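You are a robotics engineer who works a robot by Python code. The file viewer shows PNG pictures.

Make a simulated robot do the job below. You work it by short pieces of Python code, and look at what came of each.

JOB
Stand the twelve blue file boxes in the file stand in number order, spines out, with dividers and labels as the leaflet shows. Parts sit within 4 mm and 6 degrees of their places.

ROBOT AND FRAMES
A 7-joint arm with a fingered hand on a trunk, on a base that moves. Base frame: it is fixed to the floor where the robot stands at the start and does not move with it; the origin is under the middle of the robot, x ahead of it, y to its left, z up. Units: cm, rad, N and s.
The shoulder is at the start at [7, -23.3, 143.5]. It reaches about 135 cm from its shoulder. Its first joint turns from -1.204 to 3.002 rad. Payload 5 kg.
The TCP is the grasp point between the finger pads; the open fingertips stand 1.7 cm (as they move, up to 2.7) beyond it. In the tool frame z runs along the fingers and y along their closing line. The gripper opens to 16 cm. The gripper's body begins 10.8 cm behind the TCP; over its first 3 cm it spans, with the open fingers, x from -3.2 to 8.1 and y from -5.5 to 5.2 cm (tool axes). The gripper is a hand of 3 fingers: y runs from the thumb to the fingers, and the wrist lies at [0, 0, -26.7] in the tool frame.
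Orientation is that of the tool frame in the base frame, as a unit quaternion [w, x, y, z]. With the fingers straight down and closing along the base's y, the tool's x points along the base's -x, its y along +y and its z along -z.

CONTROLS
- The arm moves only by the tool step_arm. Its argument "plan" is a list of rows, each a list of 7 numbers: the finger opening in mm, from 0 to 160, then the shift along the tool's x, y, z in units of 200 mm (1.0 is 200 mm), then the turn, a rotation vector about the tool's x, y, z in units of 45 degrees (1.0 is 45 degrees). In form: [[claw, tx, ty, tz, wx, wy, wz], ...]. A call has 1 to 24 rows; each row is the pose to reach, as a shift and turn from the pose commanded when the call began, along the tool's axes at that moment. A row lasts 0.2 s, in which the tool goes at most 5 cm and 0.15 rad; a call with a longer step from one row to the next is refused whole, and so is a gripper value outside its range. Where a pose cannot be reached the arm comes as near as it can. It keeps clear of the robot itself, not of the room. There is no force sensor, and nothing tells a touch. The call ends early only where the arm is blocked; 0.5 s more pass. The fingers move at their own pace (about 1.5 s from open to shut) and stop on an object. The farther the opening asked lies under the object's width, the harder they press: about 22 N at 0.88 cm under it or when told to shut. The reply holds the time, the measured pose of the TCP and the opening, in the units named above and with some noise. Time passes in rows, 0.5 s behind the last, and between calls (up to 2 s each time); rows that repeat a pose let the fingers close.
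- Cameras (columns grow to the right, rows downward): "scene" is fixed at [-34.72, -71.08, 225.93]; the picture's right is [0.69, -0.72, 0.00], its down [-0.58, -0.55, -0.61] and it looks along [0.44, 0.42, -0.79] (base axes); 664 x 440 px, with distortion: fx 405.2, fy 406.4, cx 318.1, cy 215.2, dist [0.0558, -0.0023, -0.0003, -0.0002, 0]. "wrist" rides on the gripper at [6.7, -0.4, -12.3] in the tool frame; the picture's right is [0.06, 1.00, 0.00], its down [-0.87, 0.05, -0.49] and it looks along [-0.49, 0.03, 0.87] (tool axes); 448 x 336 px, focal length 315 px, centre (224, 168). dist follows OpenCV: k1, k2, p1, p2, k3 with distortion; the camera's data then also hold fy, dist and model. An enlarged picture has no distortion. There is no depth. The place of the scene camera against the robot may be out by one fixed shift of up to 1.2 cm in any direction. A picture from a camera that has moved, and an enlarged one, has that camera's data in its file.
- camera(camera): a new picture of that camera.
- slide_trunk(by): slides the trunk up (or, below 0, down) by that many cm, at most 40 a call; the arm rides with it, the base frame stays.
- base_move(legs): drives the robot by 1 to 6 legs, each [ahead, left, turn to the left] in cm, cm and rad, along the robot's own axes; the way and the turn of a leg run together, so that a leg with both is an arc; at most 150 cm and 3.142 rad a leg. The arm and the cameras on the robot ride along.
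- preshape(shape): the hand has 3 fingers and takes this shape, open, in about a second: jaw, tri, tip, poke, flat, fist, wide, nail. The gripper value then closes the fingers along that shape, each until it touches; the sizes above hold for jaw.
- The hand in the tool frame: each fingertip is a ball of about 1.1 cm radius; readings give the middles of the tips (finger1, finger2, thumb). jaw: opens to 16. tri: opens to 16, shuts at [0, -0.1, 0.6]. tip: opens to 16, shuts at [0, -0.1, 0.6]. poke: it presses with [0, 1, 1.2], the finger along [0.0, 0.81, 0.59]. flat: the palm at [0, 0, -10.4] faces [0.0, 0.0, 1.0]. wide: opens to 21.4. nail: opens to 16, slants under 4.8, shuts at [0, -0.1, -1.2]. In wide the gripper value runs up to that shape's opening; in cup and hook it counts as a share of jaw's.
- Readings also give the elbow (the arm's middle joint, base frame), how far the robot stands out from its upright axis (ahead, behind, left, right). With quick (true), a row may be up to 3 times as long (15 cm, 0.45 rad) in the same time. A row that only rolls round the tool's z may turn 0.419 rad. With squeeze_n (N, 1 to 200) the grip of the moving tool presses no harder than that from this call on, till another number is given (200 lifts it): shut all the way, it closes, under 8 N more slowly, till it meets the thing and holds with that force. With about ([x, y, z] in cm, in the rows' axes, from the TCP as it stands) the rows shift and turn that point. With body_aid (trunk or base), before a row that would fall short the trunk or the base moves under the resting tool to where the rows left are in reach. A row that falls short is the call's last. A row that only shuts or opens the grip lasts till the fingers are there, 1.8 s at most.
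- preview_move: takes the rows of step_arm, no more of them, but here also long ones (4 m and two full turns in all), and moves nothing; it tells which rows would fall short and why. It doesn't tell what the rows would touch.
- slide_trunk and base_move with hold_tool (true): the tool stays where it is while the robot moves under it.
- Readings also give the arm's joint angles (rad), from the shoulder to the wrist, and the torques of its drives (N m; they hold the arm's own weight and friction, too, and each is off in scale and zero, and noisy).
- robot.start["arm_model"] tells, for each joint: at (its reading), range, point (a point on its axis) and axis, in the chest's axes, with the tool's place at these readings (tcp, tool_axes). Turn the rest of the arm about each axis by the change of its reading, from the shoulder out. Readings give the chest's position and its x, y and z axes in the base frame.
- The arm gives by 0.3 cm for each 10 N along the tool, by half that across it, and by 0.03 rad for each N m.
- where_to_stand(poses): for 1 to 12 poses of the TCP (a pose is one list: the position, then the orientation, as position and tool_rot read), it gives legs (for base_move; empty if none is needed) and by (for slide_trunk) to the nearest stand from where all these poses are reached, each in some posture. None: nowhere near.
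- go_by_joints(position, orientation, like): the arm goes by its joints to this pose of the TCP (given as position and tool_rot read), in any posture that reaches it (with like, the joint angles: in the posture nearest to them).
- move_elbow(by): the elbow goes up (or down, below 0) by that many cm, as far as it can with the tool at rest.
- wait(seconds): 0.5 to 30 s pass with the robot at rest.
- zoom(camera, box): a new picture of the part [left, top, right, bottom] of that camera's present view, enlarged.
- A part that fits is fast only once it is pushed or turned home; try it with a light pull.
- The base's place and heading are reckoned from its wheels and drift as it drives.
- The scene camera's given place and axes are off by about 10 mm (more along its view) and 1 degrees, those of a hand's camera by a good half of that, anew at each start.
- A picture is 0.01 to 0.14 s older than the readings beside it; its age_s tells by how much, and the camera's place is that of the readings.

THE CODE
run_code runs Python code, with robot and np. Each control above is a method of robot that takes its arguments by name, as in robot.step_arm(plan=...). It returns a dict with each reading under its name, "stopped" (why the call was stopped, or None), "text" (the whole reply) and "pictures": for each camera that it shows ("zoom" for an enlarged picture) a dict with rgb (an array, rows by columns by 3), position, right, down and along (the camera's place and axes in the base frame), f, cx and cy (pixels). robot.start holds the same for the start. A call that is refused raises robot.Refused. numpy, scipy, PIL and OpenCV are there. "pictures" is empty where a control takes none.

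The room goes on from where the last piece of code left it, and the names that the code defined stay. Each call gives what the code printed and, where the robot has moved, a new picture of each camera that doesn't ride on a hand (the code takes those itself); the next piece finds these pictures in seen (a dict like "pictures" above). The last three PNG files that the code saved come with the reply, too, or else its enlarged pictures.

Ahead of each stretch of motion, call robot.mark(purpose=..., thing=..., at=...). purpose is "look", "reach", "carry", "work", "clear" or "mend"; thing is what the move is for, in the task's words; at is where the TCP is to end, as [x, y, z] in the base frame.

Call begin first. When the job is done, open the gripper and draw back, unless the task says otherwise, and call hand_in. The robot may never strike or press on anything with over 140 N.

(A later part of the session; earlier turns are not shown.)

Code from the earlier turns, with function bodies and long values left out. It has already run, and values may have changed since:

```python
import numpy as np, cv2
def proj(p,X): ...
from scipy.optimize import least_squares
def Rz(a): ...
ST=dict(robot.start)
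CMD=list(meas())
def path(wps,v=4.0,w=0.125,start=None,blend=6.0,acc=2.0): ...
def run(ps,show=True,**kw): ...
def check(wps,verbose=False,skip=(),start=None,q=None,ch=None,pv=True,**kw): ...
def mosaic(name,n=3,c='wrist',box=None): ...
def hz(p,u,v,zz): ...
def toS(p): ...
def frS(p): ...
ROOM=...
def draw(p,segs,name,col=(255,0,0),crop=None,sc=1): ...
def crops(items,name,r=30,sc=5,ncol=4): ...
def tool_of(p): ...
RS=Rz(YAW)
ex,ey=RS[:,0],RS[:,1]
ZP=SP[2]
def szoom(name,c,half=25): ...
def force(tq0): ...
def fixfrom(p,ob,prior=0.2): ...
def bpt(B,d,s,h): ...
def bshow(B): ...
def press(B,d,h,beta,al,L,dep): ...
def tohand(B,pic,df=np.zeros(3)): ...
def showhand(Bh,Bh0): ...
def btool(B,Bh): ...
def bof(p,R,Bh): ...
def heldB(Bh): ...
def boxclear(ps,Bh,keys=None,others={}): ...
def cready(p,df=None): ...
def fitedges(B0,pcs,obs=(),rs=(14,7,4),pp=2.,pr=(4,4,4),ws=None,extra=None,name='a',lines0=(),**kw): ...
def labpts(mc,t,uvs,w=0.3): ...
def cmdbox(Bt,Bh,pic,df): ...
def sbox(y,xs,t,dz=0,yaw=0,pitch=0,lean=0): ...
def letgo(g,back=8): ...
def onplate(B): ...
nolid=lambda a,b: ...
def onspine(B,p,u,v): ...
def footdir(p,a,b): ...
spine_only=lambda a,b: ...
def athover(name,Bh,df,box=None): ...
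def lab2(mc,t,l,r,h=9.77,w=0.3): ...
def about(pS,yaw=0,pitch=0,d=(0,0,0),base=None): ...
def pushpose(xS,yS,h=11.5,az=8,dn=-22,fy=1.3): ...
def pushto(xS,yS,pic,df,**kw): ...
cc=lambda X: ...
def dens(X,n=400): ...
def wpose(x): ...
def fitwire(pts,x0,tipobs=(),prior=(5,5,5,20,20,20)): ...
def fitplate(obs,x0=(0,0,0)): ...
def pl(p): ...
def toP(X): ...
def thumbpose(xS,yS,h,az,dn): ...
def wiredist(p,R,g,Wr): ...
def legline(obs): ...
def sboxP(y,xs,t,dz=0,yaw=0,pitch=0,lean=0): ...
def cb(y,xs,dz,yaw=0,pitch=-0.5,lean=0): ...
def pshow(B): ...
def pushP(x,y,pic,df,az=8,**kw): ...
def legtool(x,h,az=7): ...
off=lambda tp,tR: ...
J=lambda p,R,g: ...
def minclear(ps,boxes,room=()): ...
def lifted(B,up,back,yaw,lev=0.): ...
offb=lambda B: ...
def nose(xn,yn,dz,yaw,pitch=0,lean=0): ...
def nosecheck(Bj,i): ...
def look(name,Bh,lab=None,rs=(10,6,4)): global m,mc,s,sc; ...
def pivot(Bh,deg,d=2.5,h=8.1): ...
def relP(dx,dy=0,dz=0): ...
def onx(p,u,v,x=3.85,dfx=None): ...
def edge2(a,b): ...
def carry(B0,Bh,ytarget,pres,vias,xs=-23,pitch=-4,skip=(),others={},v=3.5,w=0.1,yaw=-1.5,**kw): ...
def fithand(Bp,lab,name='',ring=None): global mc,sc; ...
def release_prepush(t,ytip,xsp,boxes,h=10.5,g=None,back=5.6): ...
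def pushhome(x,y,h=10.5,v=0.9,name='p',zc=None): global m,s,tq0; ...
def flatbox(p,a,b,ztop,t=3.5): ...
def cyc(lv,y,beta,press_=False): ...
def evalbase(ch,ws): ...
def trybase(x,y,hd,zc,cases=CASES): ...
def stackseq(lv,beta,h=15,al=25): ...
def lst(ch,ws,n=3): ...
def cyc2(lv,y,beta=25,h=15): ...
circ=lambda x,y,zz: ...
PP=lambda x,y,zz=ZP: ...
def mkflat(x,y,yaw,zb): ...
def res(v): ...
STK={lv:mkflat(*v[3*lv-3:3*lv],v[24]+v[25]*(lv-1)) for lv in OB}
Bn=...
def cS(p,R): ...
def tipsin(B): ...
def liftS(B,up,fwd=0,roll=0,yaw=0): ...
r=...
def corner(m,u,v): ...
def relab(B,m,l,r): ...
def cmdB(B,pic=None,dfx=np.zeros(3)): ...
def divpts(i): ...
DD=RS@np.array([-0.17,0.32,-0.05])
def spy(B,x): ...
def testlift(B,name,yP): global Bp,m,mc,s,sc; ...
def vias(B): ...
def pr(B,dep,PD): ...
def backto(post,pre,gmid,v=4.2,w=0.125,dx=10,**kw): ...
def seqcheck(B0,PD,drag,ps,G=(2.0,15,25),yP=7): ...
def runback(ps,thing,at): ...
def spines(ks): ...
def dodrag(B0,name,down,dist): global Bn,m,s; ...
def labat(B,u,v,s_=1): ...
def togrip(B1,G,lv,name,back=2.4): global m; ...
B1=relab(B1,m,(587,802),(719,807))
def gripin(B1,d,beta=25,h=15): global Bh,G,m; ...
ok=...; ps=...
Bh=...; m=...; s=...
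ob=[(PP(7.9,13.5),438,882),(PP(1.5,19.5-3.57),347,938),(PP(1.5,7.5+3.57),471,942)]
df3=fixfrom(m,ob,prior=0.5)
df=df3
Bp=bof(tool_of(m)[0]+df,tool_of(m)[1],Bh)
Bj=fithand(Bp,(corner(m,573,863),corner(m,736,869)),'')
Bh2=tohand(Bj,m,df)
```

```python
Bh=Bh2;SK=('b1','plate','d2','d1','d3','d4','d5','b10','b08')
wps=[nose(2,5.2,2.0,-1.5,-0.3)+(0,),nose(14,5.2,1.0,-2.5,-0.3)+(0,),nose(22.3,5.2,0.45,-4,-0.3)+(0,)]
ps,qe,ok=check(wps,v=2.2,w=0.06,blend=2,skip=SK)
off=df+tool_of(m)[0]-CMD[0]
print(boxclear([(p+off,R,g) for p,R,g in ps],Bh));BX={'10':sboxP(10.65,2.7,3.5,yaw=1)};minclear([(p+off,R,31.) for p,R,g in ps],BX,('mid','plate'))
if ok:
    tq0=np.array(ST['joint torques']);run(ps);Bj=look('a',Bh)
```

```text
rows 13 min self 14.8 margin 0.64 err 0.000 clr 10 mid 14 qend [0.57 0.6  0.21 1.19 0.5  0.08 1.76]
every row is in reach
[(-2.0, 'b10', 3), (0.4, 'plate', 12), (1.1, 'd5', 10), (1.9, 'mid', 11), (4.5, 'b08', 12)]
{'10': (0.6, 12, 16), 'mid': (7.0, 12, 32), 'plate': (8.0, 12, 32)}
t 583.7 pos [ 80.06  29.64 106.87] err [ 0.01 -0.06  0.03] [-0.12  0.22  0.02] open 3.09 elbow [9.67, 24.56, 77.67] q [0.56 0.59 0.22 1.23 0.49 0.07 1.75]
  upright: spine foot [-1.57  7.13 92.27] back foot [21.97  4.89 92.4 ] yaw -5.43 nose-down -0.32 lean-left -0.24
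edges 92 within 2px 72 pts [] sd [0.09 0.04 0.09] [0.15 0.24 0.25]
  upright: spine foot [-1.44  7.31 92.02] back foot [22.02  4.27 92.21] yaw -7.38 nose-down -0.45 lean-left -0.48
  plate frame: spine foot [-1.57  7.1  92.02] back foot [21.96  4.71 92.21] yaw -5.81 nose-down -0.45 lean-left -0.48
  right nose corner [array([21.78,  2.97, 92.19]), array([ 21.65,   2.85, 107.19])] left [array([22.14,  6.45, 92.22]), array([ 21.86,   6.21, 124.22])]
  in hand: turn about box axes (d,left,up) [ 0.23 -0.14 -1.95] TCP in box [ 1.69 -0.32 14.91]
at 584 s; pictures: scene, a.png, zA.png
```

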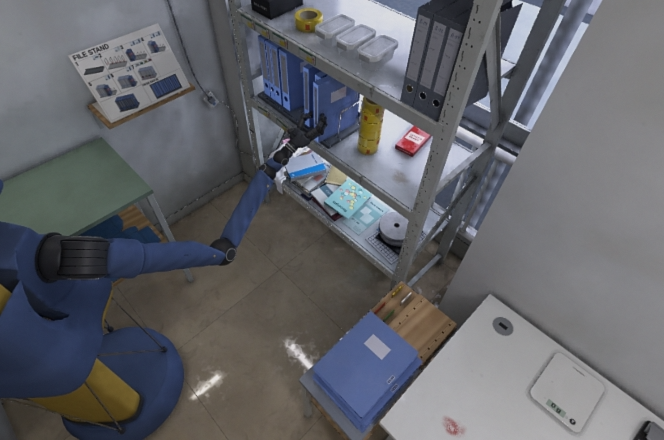

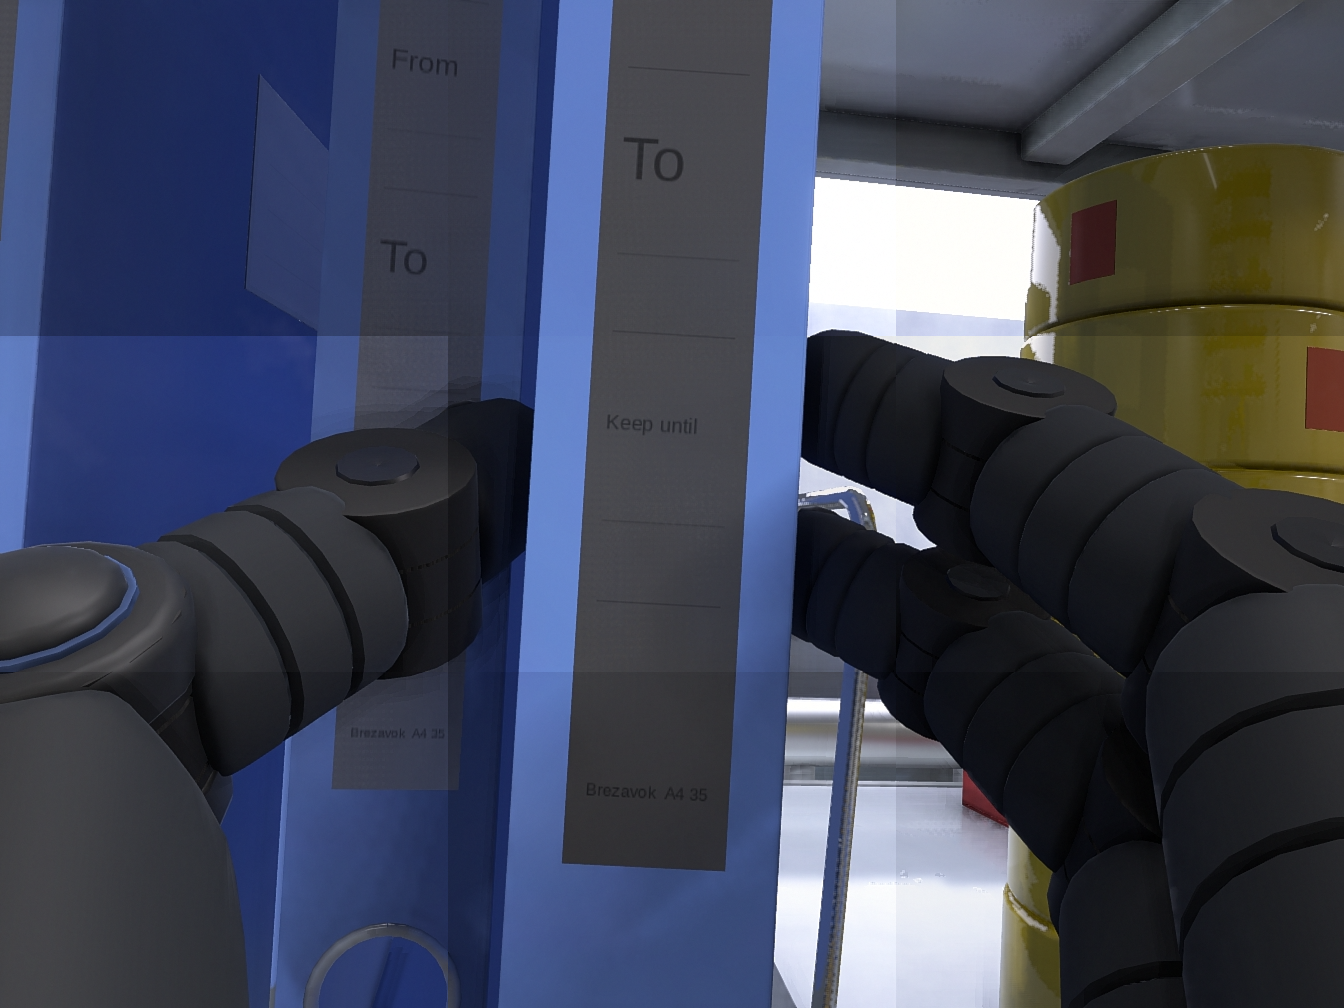

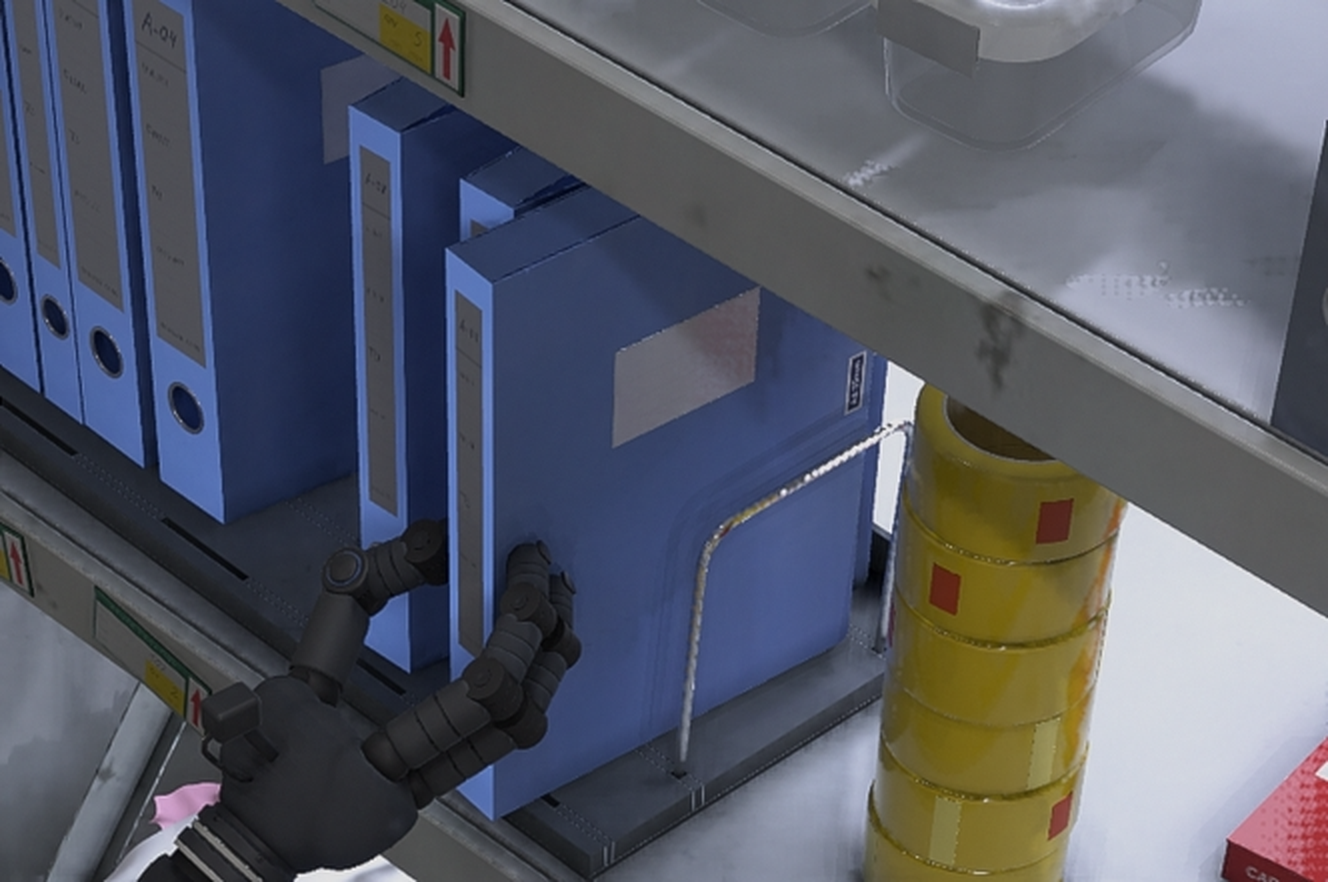

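```python
def labP(m,l,r,t=3.5,h=9.77):
    """spine centre (plate frame) from the label's lower corners, by their width"""
    l,r=corner(m,*l),corner(m,*r);mc=cready(m,df);out=[]
    f=lambda x:np.r_[proj(mc,PP(x[0],x[1]+t/2-0.68,ZP+h+x[2]))[0]-l,proj(mc,PP(x[0],x[1]-t/2+0.68,ZP+h+x[2]))[0]-r,x[2]/0.15]
    o=least_squares(f,np.array([3.,onx(m,(l[0]+r[0])/2,l[1],3)[0],0]));return o.x.round(2),o.fun.round(1)
print('10',labP(m,(332,788),(457,790)),'11',labP(m,(562,863),(725,870)))
print('d5 leg',onx(m,823,1000,7.9),onx(m,855,680,7.9),'08 right',onx(m,24,540,2.9))
```

```text
10 (array([ 2.91, 10.91, -0.03]), array([-0. , -0.7,  0. ,  0.7, -0.2])) 11 (array([-1.56,  6.99,  0.23]), array([ 0.2,  3.2, -0.3, -3.2,  1.6]))
d5 leg [ 1.6  95.62] [  1.17 103.12] 08 right [ 17.17 105.71]
at 584 s; pictures: none, as the robot has not moved
```

```python
tq0=np.array(ST['joint torques'])
run(path([relP(0.25,1.2,-0.1),relP(0.3,1.25,-0.35)],v=0.8,blend=0.3));print(force(tq0))
u=Rz(np.radians(-5))@np.array([1,0,0.])
w0=tuple(CMD);w1=relP(*(-1.25*u))
run([w0+(40.,),w1+(40.,),w1+(0.,)]);Bh=(Bh[0]+Bh[1][:,0]*1.25,Bh[1],3.5);Bj=look('a',Bh)
```

```text
t 584.8 pos [ 80.56  30.76 106.58] err [ 0.07 -0.15  0.09] [-0.2  -0.03 -0.08] open 3.07 elbow [10.04, 25.4, 77.84] q [0.58 0.58 0.21 1.21 0.5  0.08 1.74]
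[-4.64  1.22 -2.63]
t 586.5 pos [ 79.21  30.9  106.54] err [-0.06 -0.26  0.05] [-0.18  0.13 -0.08] open 3.26 elbow [9.03, 24.69, 77.44] q [0.55 0.58 0.2  1.25 0.52 0.05 1.74]
  upright: spine foot [-1.13  8.05 92.05] back foot [22.4   5.7  92.22] yaw -5.69 nose-down -0.41 lean-left -0.22
edges 80 within 2px 75 pts [] sd [0.08 0.04 0.09] [0.13 0.23 0.5 ]
  upright: spine foot [-1.46  8.04 91.74] back foot [21.98  4.89 91.64] yaw -7.66 nose-down 0.24 lean-left 0.13
  plate frame: spine foot [-1.61  7.83 91.74] back foot [21.9   5.32 91.64] yaw -6.09 nose-down 0.24 lean-left 0.13
  right nose corner [array([21.72,  3.58, 91.65]), array([ 21.79,   3.61, 106.65])] left [array([22.09,  7.06, 91.64]), array([ 22.23,   7.12, 123.64])]
  in hand: turn about box axes (d,left,up) [-0.36  0.65 -1.97] TCP in box [ 0.68 -0.27 14.97]
at 587 s; pictures: scene, a.png, zA.png
```

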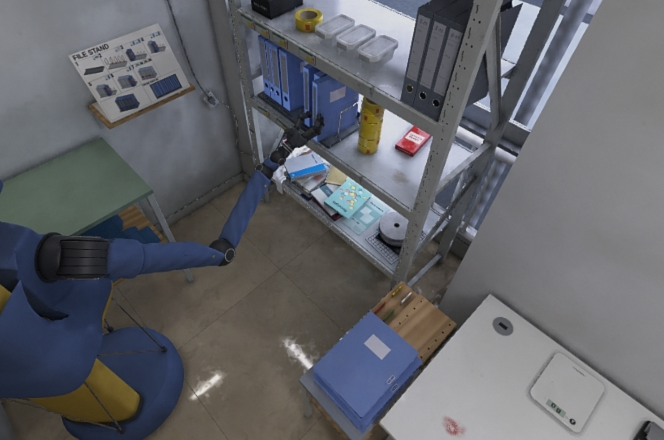

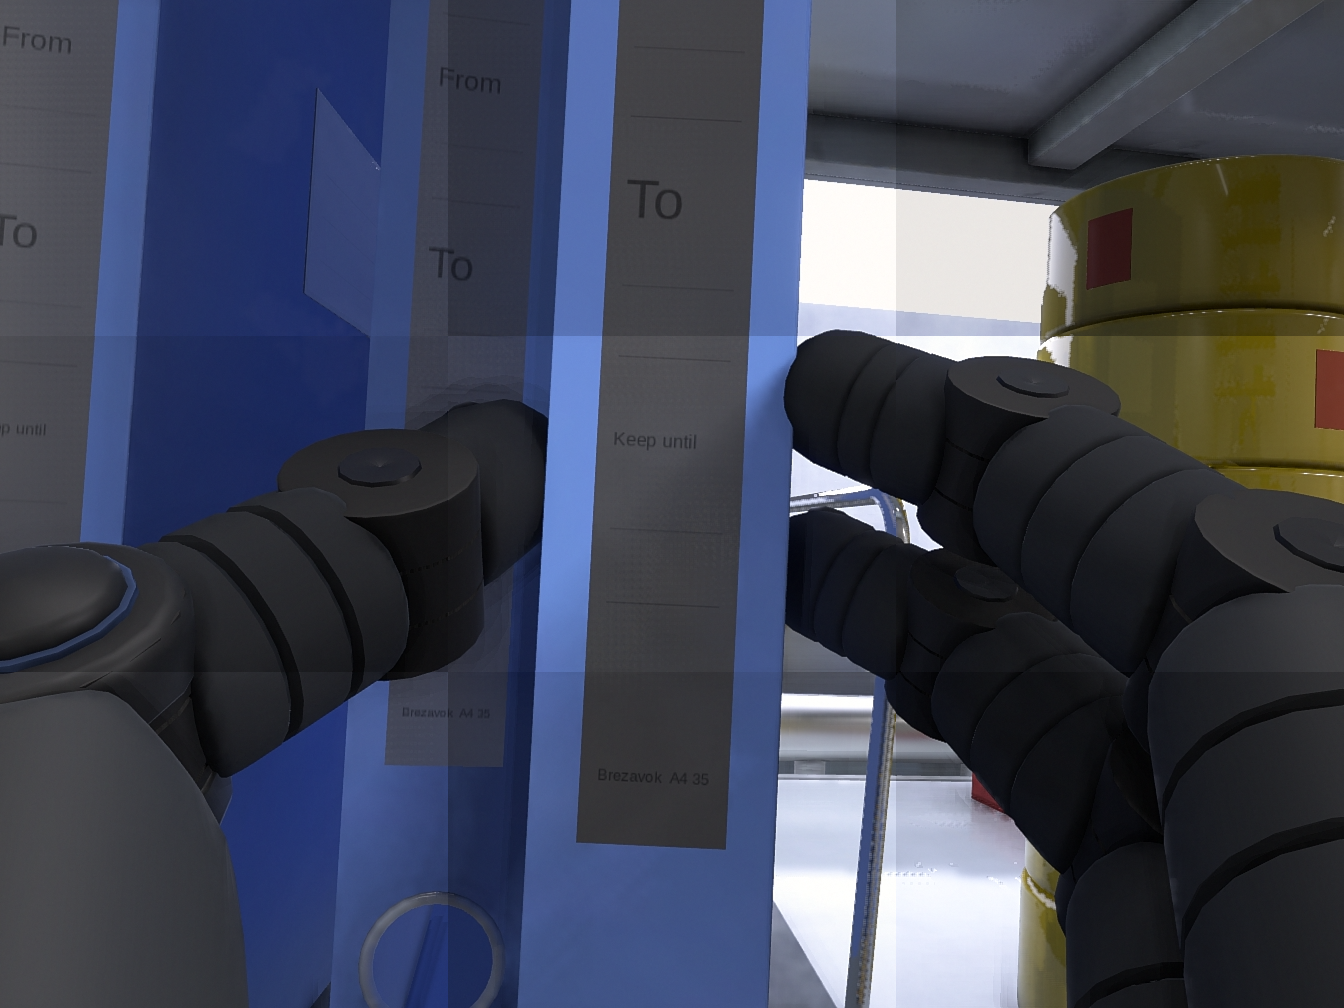

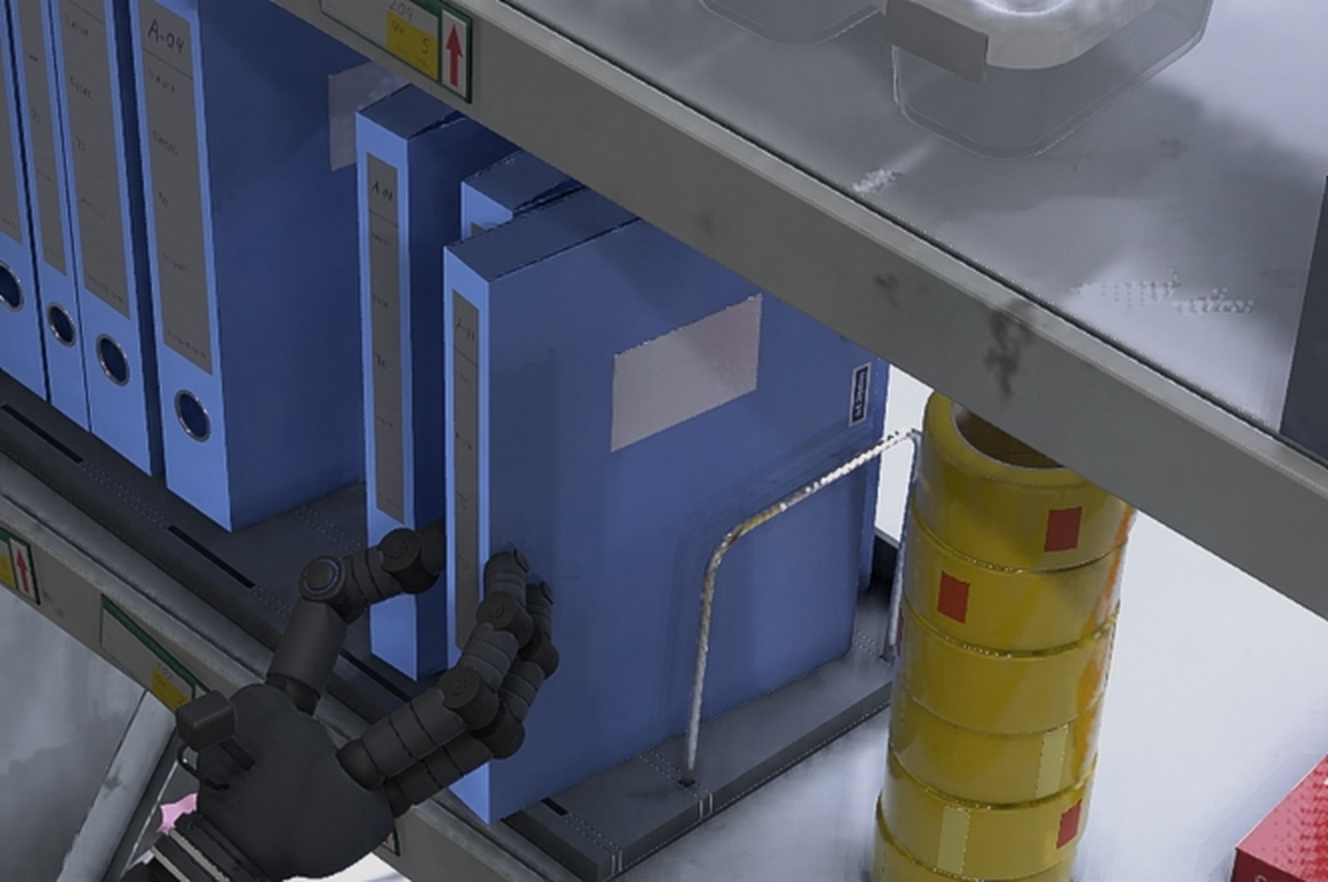

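```python
print('10',labP(m,(385,764),(503,766)),'11',labP(m,(576,842),(725,848)))
pT,RT_=tool_of(m);print('thumb',toP(pT+df+RT_@ST['fingertips'][2]))
tq0=np.array(ST['joint torques'])
run(path([relP(1.9,0.1,0.1)],v=0.9));print(force(tq0));Bh=tohand(Bj,m,df) if False else Bh;Bj=look('a',Bh)
```

```text
10 (array([ 2.97, 11.2 , -0.06]), array([-0.1, -0.3,  0.1,  0.2, -0.4])) 11 (array([-1.4 ,  7.81, -0.05]), array([-0.1,  2.7,  0.1, -2.8, -0.3]))
thumb [ -0.25  10.57 106.95]
t 588.4 pos [ 81.08  30.91 106.76] err [-0.09 -0.13  0.17] [-0.18  0.13 -0.08] open 3.22 elbow [10.26, 25.83, 78.74] q [0.59 0.59 0.2  1.18 0.5  0.09 1.74]
[2.46 1.08 1.08]
  upright: spine foot [ 0.74  8.25 92.06] back foot [24.27  5.9  92.24] yaw -5.71 nose-down -0.43 lean-left -0.13
edges 74 within 2px 69 pts [] sd [0.08 0.04 0.08] [0.13 0.24 0.34]
  upright: spine foot [ 0.41  8.14 91.65] back foot [23.92  5.59 91.47] yaw -6.19 nose-down 0.43 lean-left 0.60
  plate frame: spine foot [ 0.26  7.98 91.65] back foot [23.83  6.07 91.47] yaw -4.62 nose-down 0.43 lean-left 0.60
  right nose corner [array([23.69,  4.33, 91.49]), array([ 23.81,   4.48, 106.49])] left [array([23.97,  7.82, 91.46]), array([ 24.24,   8.13, 123.45])]
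  in hand: turn about box axes (d,left,up) [-0.73  0.86 -0.47] TCP in box [ 0.6  -0.28 15.08]
at 588 s; pictures: scene, a.png, zA.png
```

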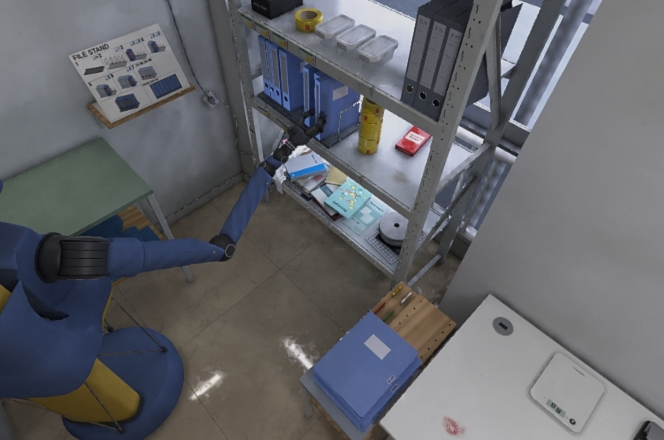

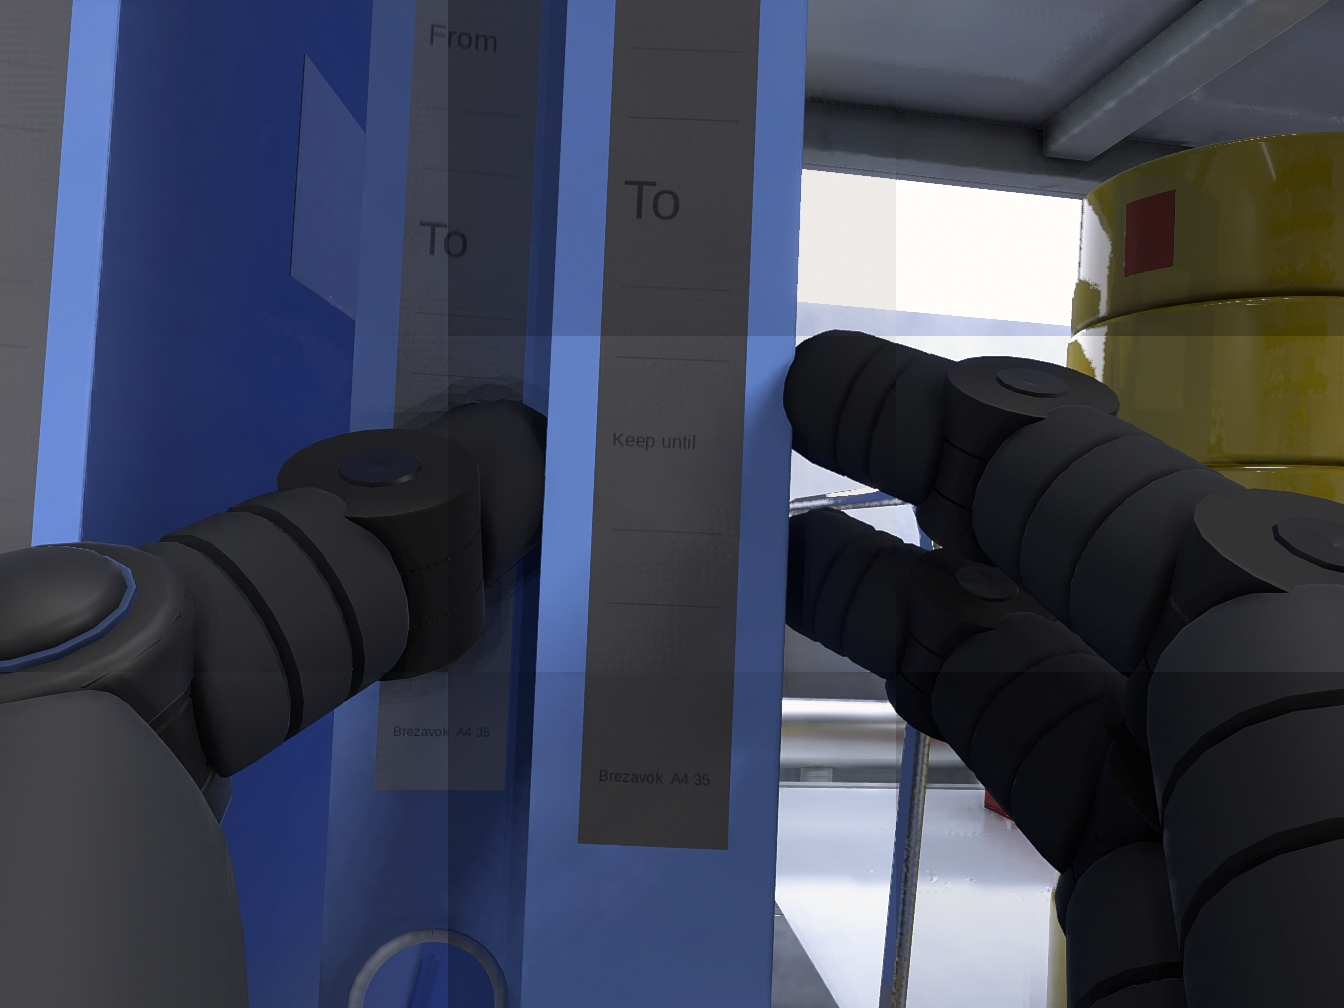

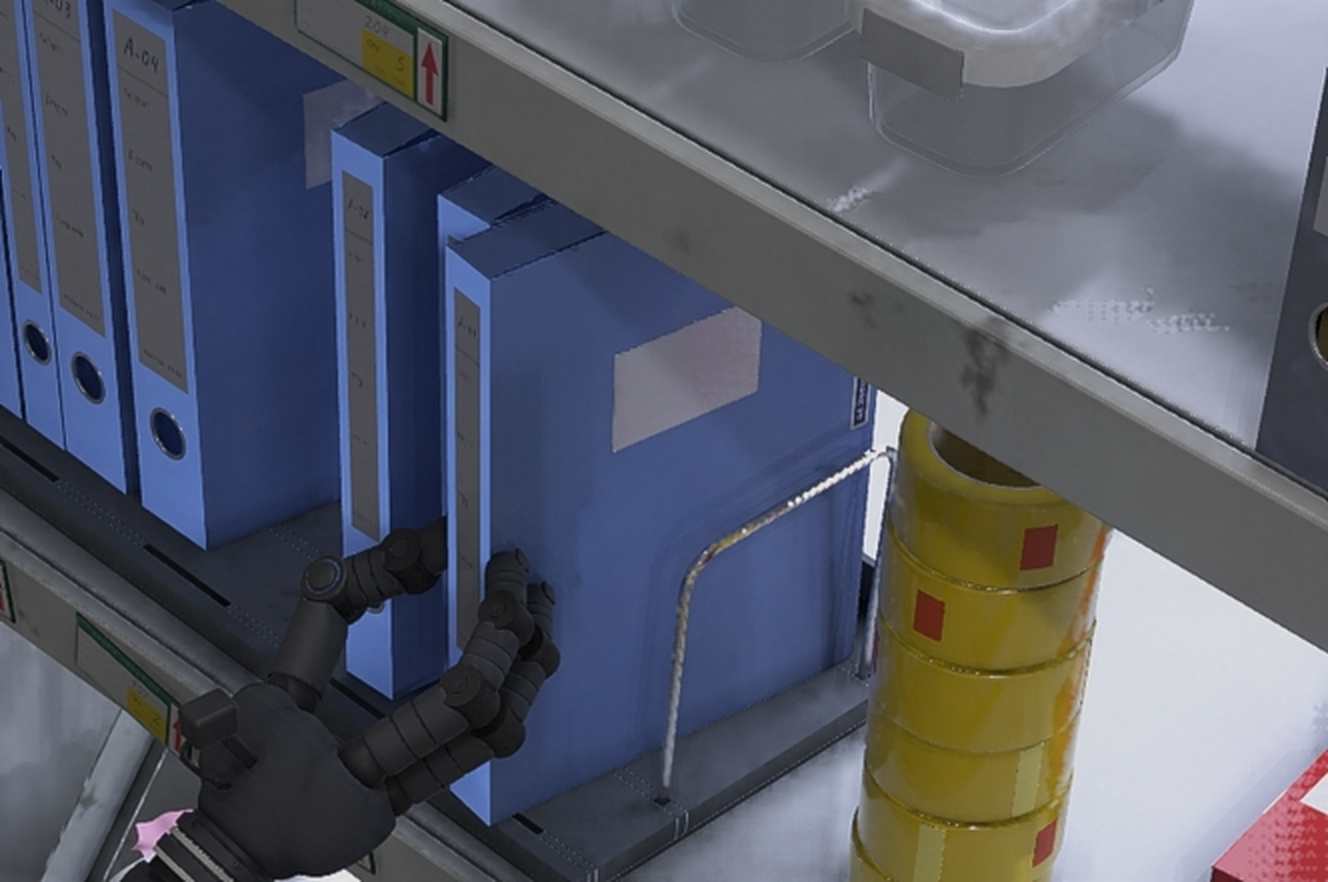

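```python
print('10',labP(m,(375,788),(503,790)),'11',labP(m,(578,843),(727,849)))
print(toP(hz(s,492,823,ZP)),toP(hz(s,852,652,ZP+0.5)),toP(hz(s,862,676,ZP)),toP(hz(s,664,799,ZP)))
```

```text
10 (array([ 3.32, 11.36, -0.08]), array([-0.1, -1.2,  0.1,  1.2, -0.5])) 11 (array([ 0.48,  8.05, -0.05]), array([-0.1,  2.1,  0.1, -2.2, -0.3]))
[ 0.22  6.16 91.97] [23.36  2.95 92.47] [22.8   1.6  91.97] [ 8.09  1.55 91.97]
at 588 s; pictures: none, as the robot has not moved
```

```python
ROOM['b11']=([0.3,2,92],[25,10,124.2])
robot.mark(purpose='clear',thing='file box A-11',at=list(map(float,relP(-6)[0])))
run([relP(-0.2,0)+(46.,)],show=False)
def pr(B,dep,PD):p,R=press(B,*PD[:4],PD[4],dep);return p+DD,R,min((PD[4]-2.24)*10,160)
B0=STK[5];PD=(4.0,15,25,28,16.2);a=pr(B0,-2.2,PD)
ps,ok=backto([(a[0]+ey*6,a[1],a[2]),a,pr(B0,-0.4,PD)],[relP(-3,0.1,0)+(46,),relP(-6,0.1,0.3)+(50,)],120,qgoal=np.array([-0.45,0.3,1.3,1.9,0.6,-1.2,0.2]),wg=0.5)
minclear([(p-DD,R,g) for p,R,g in ps],{k:STK[k] for k in(5,4,3,1)},('mid','postR','stool'));print(ROOM['stool'])
ROOM['stool']=([-78,-95,0],[-11,-61.5,56.1]);ROOM['holder']=([-38,-74,55],[-13,-61.5,61.2])
_=seqcheck(B0,PD,2.0,ps,yP=30)
```

```text
cost 2.3 margin 0.36 self 10.6 clr 3.5 err 0.1 qend [-0.6   0.28  1.12  1.87  0.67 -1.13  0.42]
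  via [-29. -22.  90.] az -33 dn -1 y_z 0.51
rows 29 min self 10.5 margin 0.36 err 0.000 clr 10 mid 14 qend [-0.59  0.28  1.13  1.87  0.68 -1.12  0.4 ]
every row is in reach
{5: (0.4, 28, 0), 4: (3.9, 28, 0), 3: (2.3, 27, 16), 1: (2.2, 28, 16), 'mid': (6.8, 0, 32), 'postR': (34.8, 11, 8), 'stool': (0.5, 28, 16)}
([-78, -95, 0], [-11, -61.5, 59])
0 [ 13. -38.  67.] [-0.58  0.27  1.12  1.86  0.68 -1.11  0.4 ] e 0.00 self 10.4 elb [-42.  -1.  70.] clr 29 holder 14
3 [ 14. -36.  70.] [-0.67  0.33  0.91  1.84  1.06 -0.9   0.31] e 0.00 self 11.6 elb [-42.  -5.  73.] clr 30 holder 14
6 [ 15. -35.  75.] [-0.65  0.36  0.82  1.8   1.24 -0.62  0.23] e 0.00 self 12.1 elb [-40.  -5.  73.] clr 30 holder 14
9 [ 19. -27.  81.] [-0.71  0.36  0.78  2.    1.16 -0.62  0.37] e 0.00 self 12.0 elb [-42.  -6.  74.] clr 35 holder 14
12 [ 25. -18.  86.] [-0.81  0.4   0.77  2.11  0.93 -0.53  0.83] e 0.00 self 12.7 elb [-43. -10.  78.] clr 39 holder 14
15 [31. -9. 91.] [-0.83  0.47  0.75  2.12  0.79 -0.34  1.2 ] e 0.00 self 14.1 elb [-41. -12.  80.] clr 41 holder 14
18 [36.  2. 94.] [-0.65  0.52  0.63  2.16  0.81 -0.38  1.18] e 0.00 self 15.1 elb [-33.  -9.  75.] clr 48 holder 14
21 [40. 12. 97.] [-0.43  0.57  0.48  2.16  0.84 -0.41  1.17] e 0.00 self 15.7 elb [-24.  -3.  71.] clr 45 green 12
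24 [ 45.  23. 100.] [-0.19  0.58  0.32  2.12  0.85 -0.39  1.18] e 0.00 self 15.7 elb [-16.   4.  69.] clr 36 green 12
27 [ 50.  33. 103.] [ 0.04  0.54  0.16  2.02  0.84 -0.34  1.23] e 0.00 self 15.0 elb [-9. 12. 68.] clr 27 green 12
30 [ 54.  44. 106.] [ 0.26  0.48  0.04  1.88  0.81 -0.26  1.32] e 0.00 self 13.6 elb [-3. 22. 68.] clr 21 green 12
33 [ 59.  55. 109.] [ 0.46  0.4  -0.05  1.69  0.77 -0.14  1.44] e 0.00 self 12.1 elb [ 2. 32. 70.] clr 17 green 11
36 [ 70.  54. 108.] [ 0.6   0.43 -0.03  1.39  0.68 -0.02  1.59] e 0.00 self 13.2 elb [ 7. 34. 75.] clr 21 mid 14
39 [ 81.  53. 107.] [ 0.79  0.45 -0.03  1.02  0.61  0.15  1.71] e 0.00 self 14.4 elb [13. 38. 82.] clr 10 mid 14
40 [ 82.  53. 107.] [ 0.81  0.45 -0.03  0.98  0.6   0.17  1.72] e 0.00 self 14.5 elb [13. 38. 83.] clr 10 mid 14
rows 41 min self 10.4 margin 0.16 err 0.000 clr 10 mid 14 qend [ 0.81  0.45 -0.03  0.98  0.6   0.17  1.72]
at 589 s; pictures: scene
```

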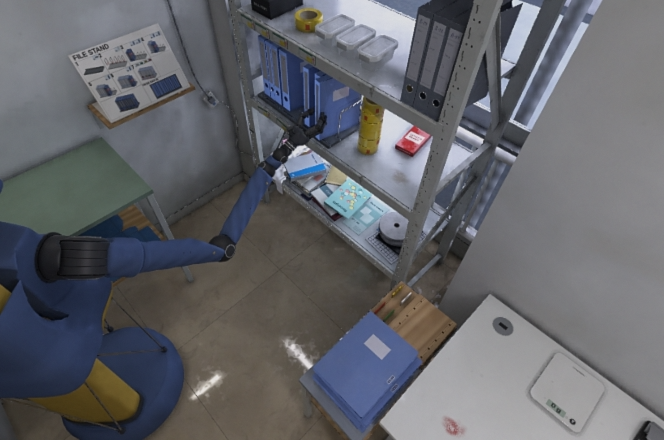

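```python
if ok:
    runback(ps,'file box A-05',ps[-1][0]);m=mosaic('a');tq0=np.array(ST['joint torques']);tipsin(B0);draw(m,spines((5,4,3,2)),'a');sA=szoom('zA',frS([10,14,ZP+10]),45)
```

```text
t 596.7 pos [ 13.45 -38.55  68.37] err [ 0.25 -0.29  0.39] [-0.14 -0.07 -0.09] open 13.94 elbow [-41.32, -0.87, 69.77] q [-0.58  0.28  1.13  1.88  0.7  -1.12  0.37]
cmd-tool [-0.35  0.22 -0.35] [0.08 0.05 0.  ]
  tip S [-56.93 -70.08  75.06] in box (d,left,h) [ 3.35 -3.41 16.53]
  tip S [-59.65 -71.3   75.07] in box (d,left,h) [ 4.57 -3.42 13.81]
  tip S [-61.54 -63.61  60.8 ] in box (d,left,h) [-3.12 10.85 11.93]
at 597 s; pictures: scene, a.png, zA.png
```

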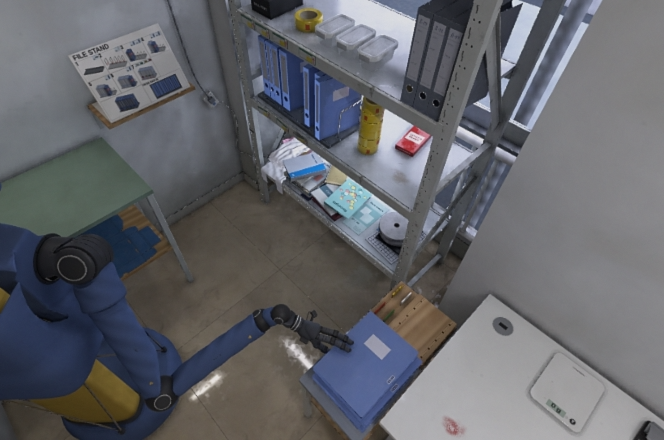

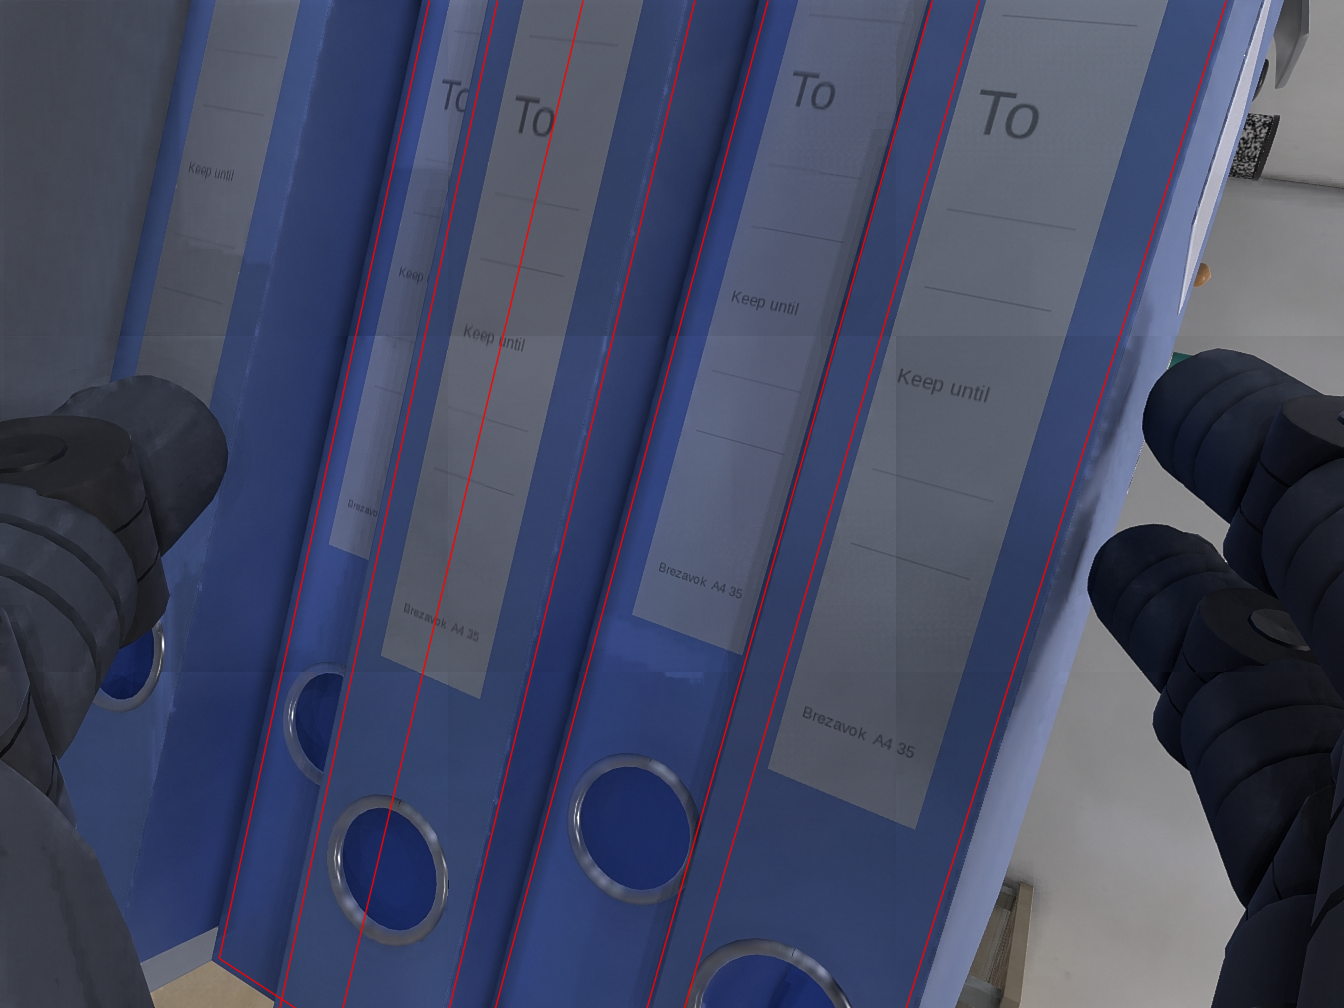

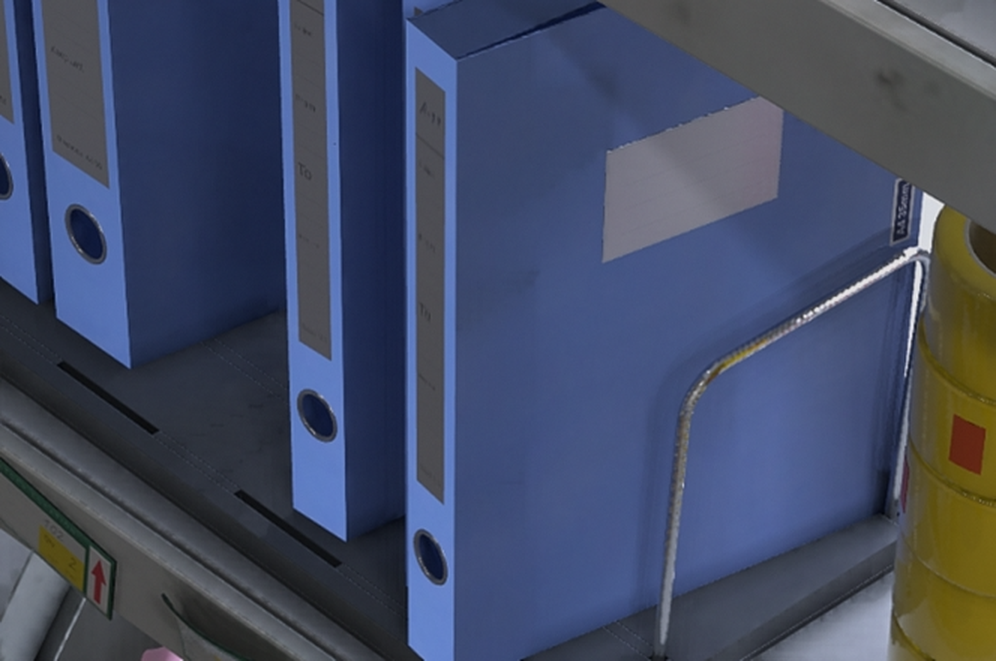

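```python
def dodrag(B0,name,down,dist):
    global m,s,Bn
    robot.mark(purpose='work',thing='file box '+name,at=list(map(float,CMD[0]+ey*dist-[0,0,down])))
    p=CMD[0]-[0,0,down]
    run(path([(p,CMD[1])],v=0.9)+path([(p+ey*dist,CMD[1])],v=1.3,start=(p,CMD[1])));print(force(tq0),ST['fingertips'])
    s=szoom('zS',bpt(B0,7,0,16),60);Bn=(B0[0]+ey*(dist-0.1),B0[1],3.5);sc=cready(s,-RS@np.array([0,-0.15,0]))
    Bn=fitedges(Bn,[sc],rs=(20,8,4),name='b',pr=(2,0.3,3),extra=lambda B:[(toS(bpt(B,3.5,1,15))[2]-toS(bpt(B0,3.5,1,15))[2])*20]);m=mosaic('a')
    return mkflat(*toS(Bn[0])[:2],np.degrees(np.arctan2(*(RS.T@Bn[1][:,2])[[1,0]])),toS(B0[0])[2]-1.75)
B1=dodrag(B0,'A-05',1.3,1.7);bshow(B1)
```

```text
t 598.8 pos [ 13.56 -36.88  67.19] err [ 0.21 -0.31  0.51] [-0.57 -0.57 -0.12] open 14.17 elbow [-41.45, -1.15, 70.28] q [-0.59  0.28  1.07  1.88  0.78 -1.11  0.35]
[-1.56  7.51 -8.85] [[1.53, 8.34, 0.44], [-1.53, 8.32, 0.54], [0.02, -8.25, 0.51]]
edges 68 within 2px 67 pts [-0.] sd [0.05 0.06 0.09] [0.73 0.28 0.18]
  flat: spine corner (cover) [-73.28 -64.91  73.48] open corner [-73.27 -88.55  73.15] centre [-57.28 -76.69  71.53] yaw 0.0 rise d/h -0.8 -0.1
  flat: spine corner (cover) [-73.29 -64.88  73.4 ] open corner [-73.27 -88.53  73.4 ] centre [-57.28 -76.69  71.65] yaw 0.0 rise d/h 0.0 0.0
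at 599 s; pictures: scene, zS.png, b.png, a.png
```

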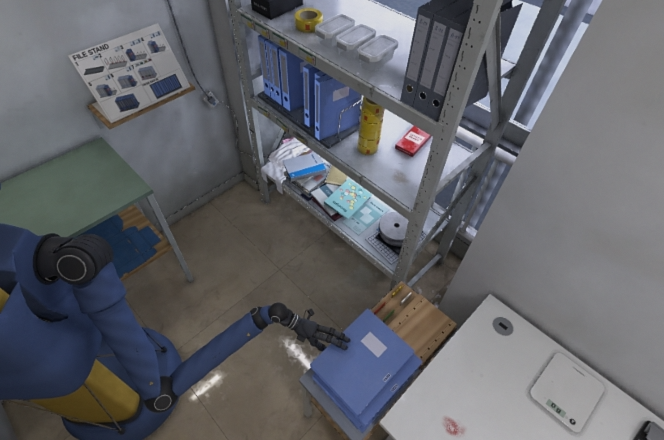

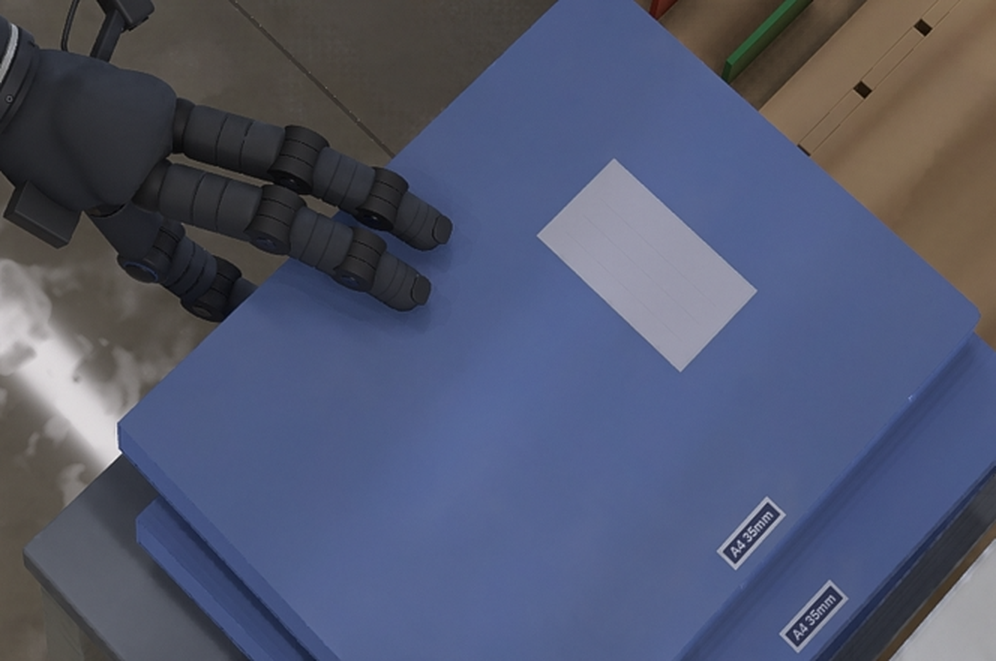

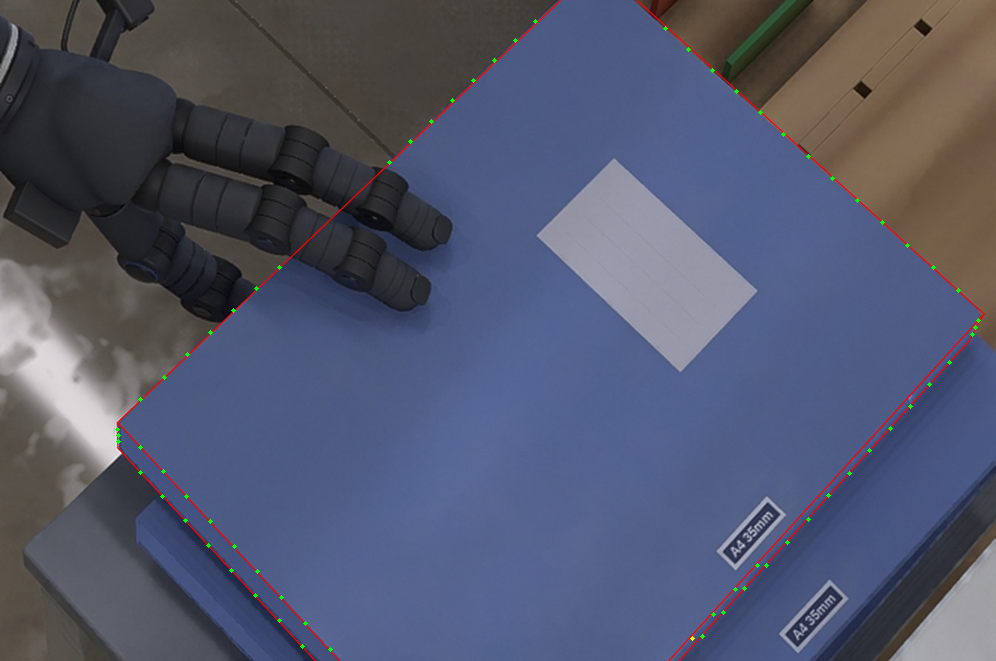

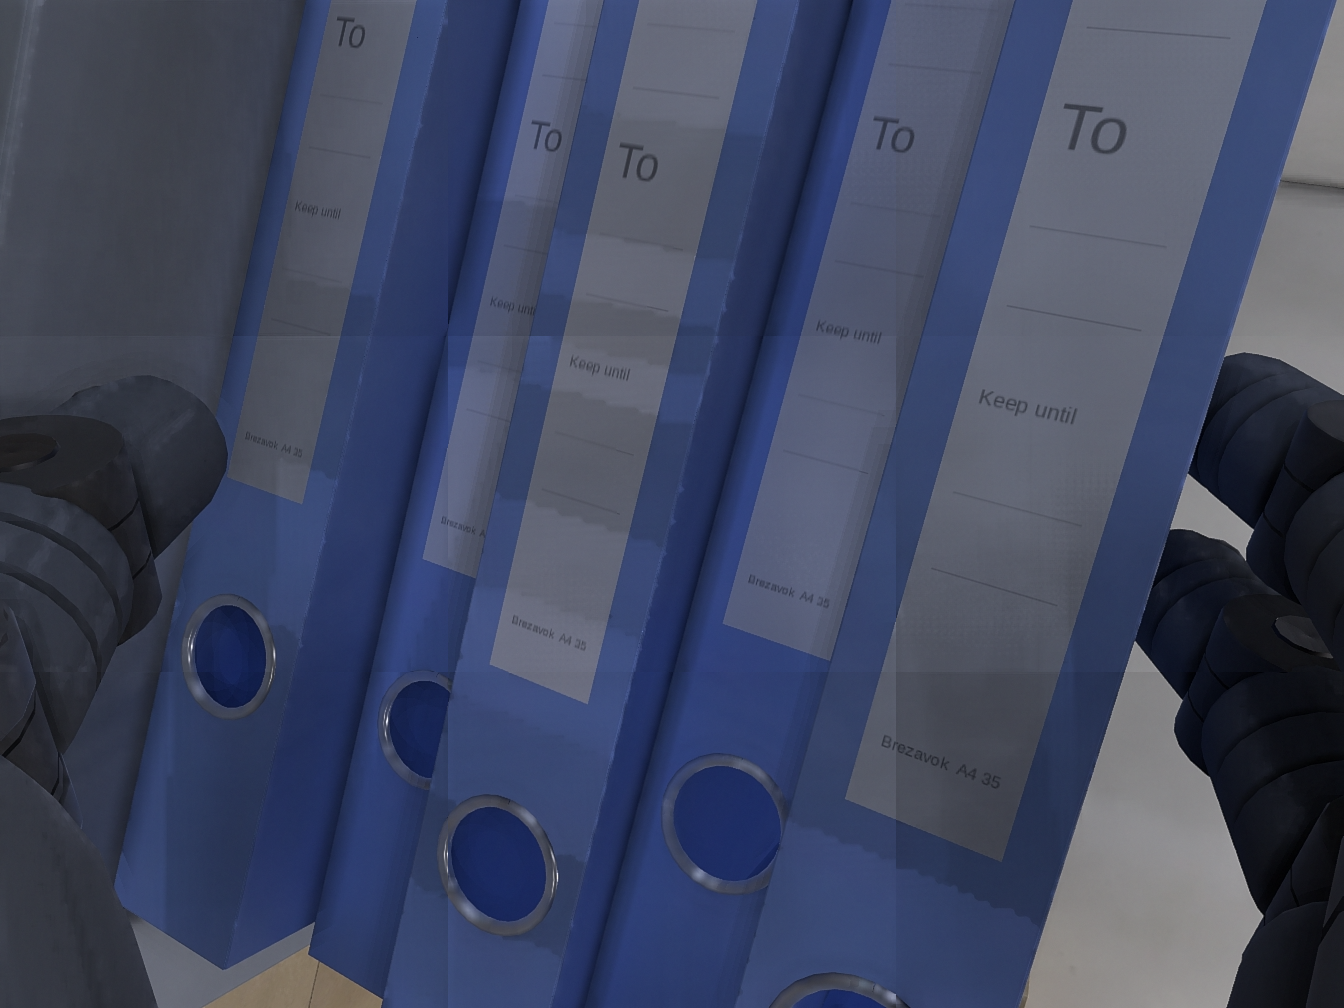

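```python
DD=RS@np.array([-0.22,0.2,-0.2])
togrip(B1,(1.7,15,25),5,'A-05')
```

```text
rows 9 min self 10.6 margin 0.26 err 0.000 clr 29 holder 14 qend [-0.63  0.34  0.81  1.76  1.2  -0.61  0.27]
every row is in reach
{'top': (0.6, 6, 16), 1: (4.4, 0, 16), 2: (5.2, 2, 16), 3: (2.2, 6, 16), 4: (3.8, 6, 16)}
t 601.1 pos [ 15.37 -35.65  71.76] err [ 0.19 -0.25  0.16] [0.   0.   0.41] open 11.79 elbow [-40.69, -3.07, 71.13] q [-0.63  0.33  0.83  1.79  1.19 -0.61  0.26]
cmd-tool [-0.28  0.04 -0.14] [-0.15  0.02 -0.27]
  tip S [-56.73 -63.4   78.52] in box (d,left,h) [-1.47 -6.87 16.56]
  tip S [-59.56 -64.66  78.58] in box (d,left,h) [-0.21 -6.93 13.73]
  tip S [-58.15 -63.9   65.38] in box (d,left,h) [-0.96  6.27 15.14]
at 602 s; pictures: scene, a.png
```

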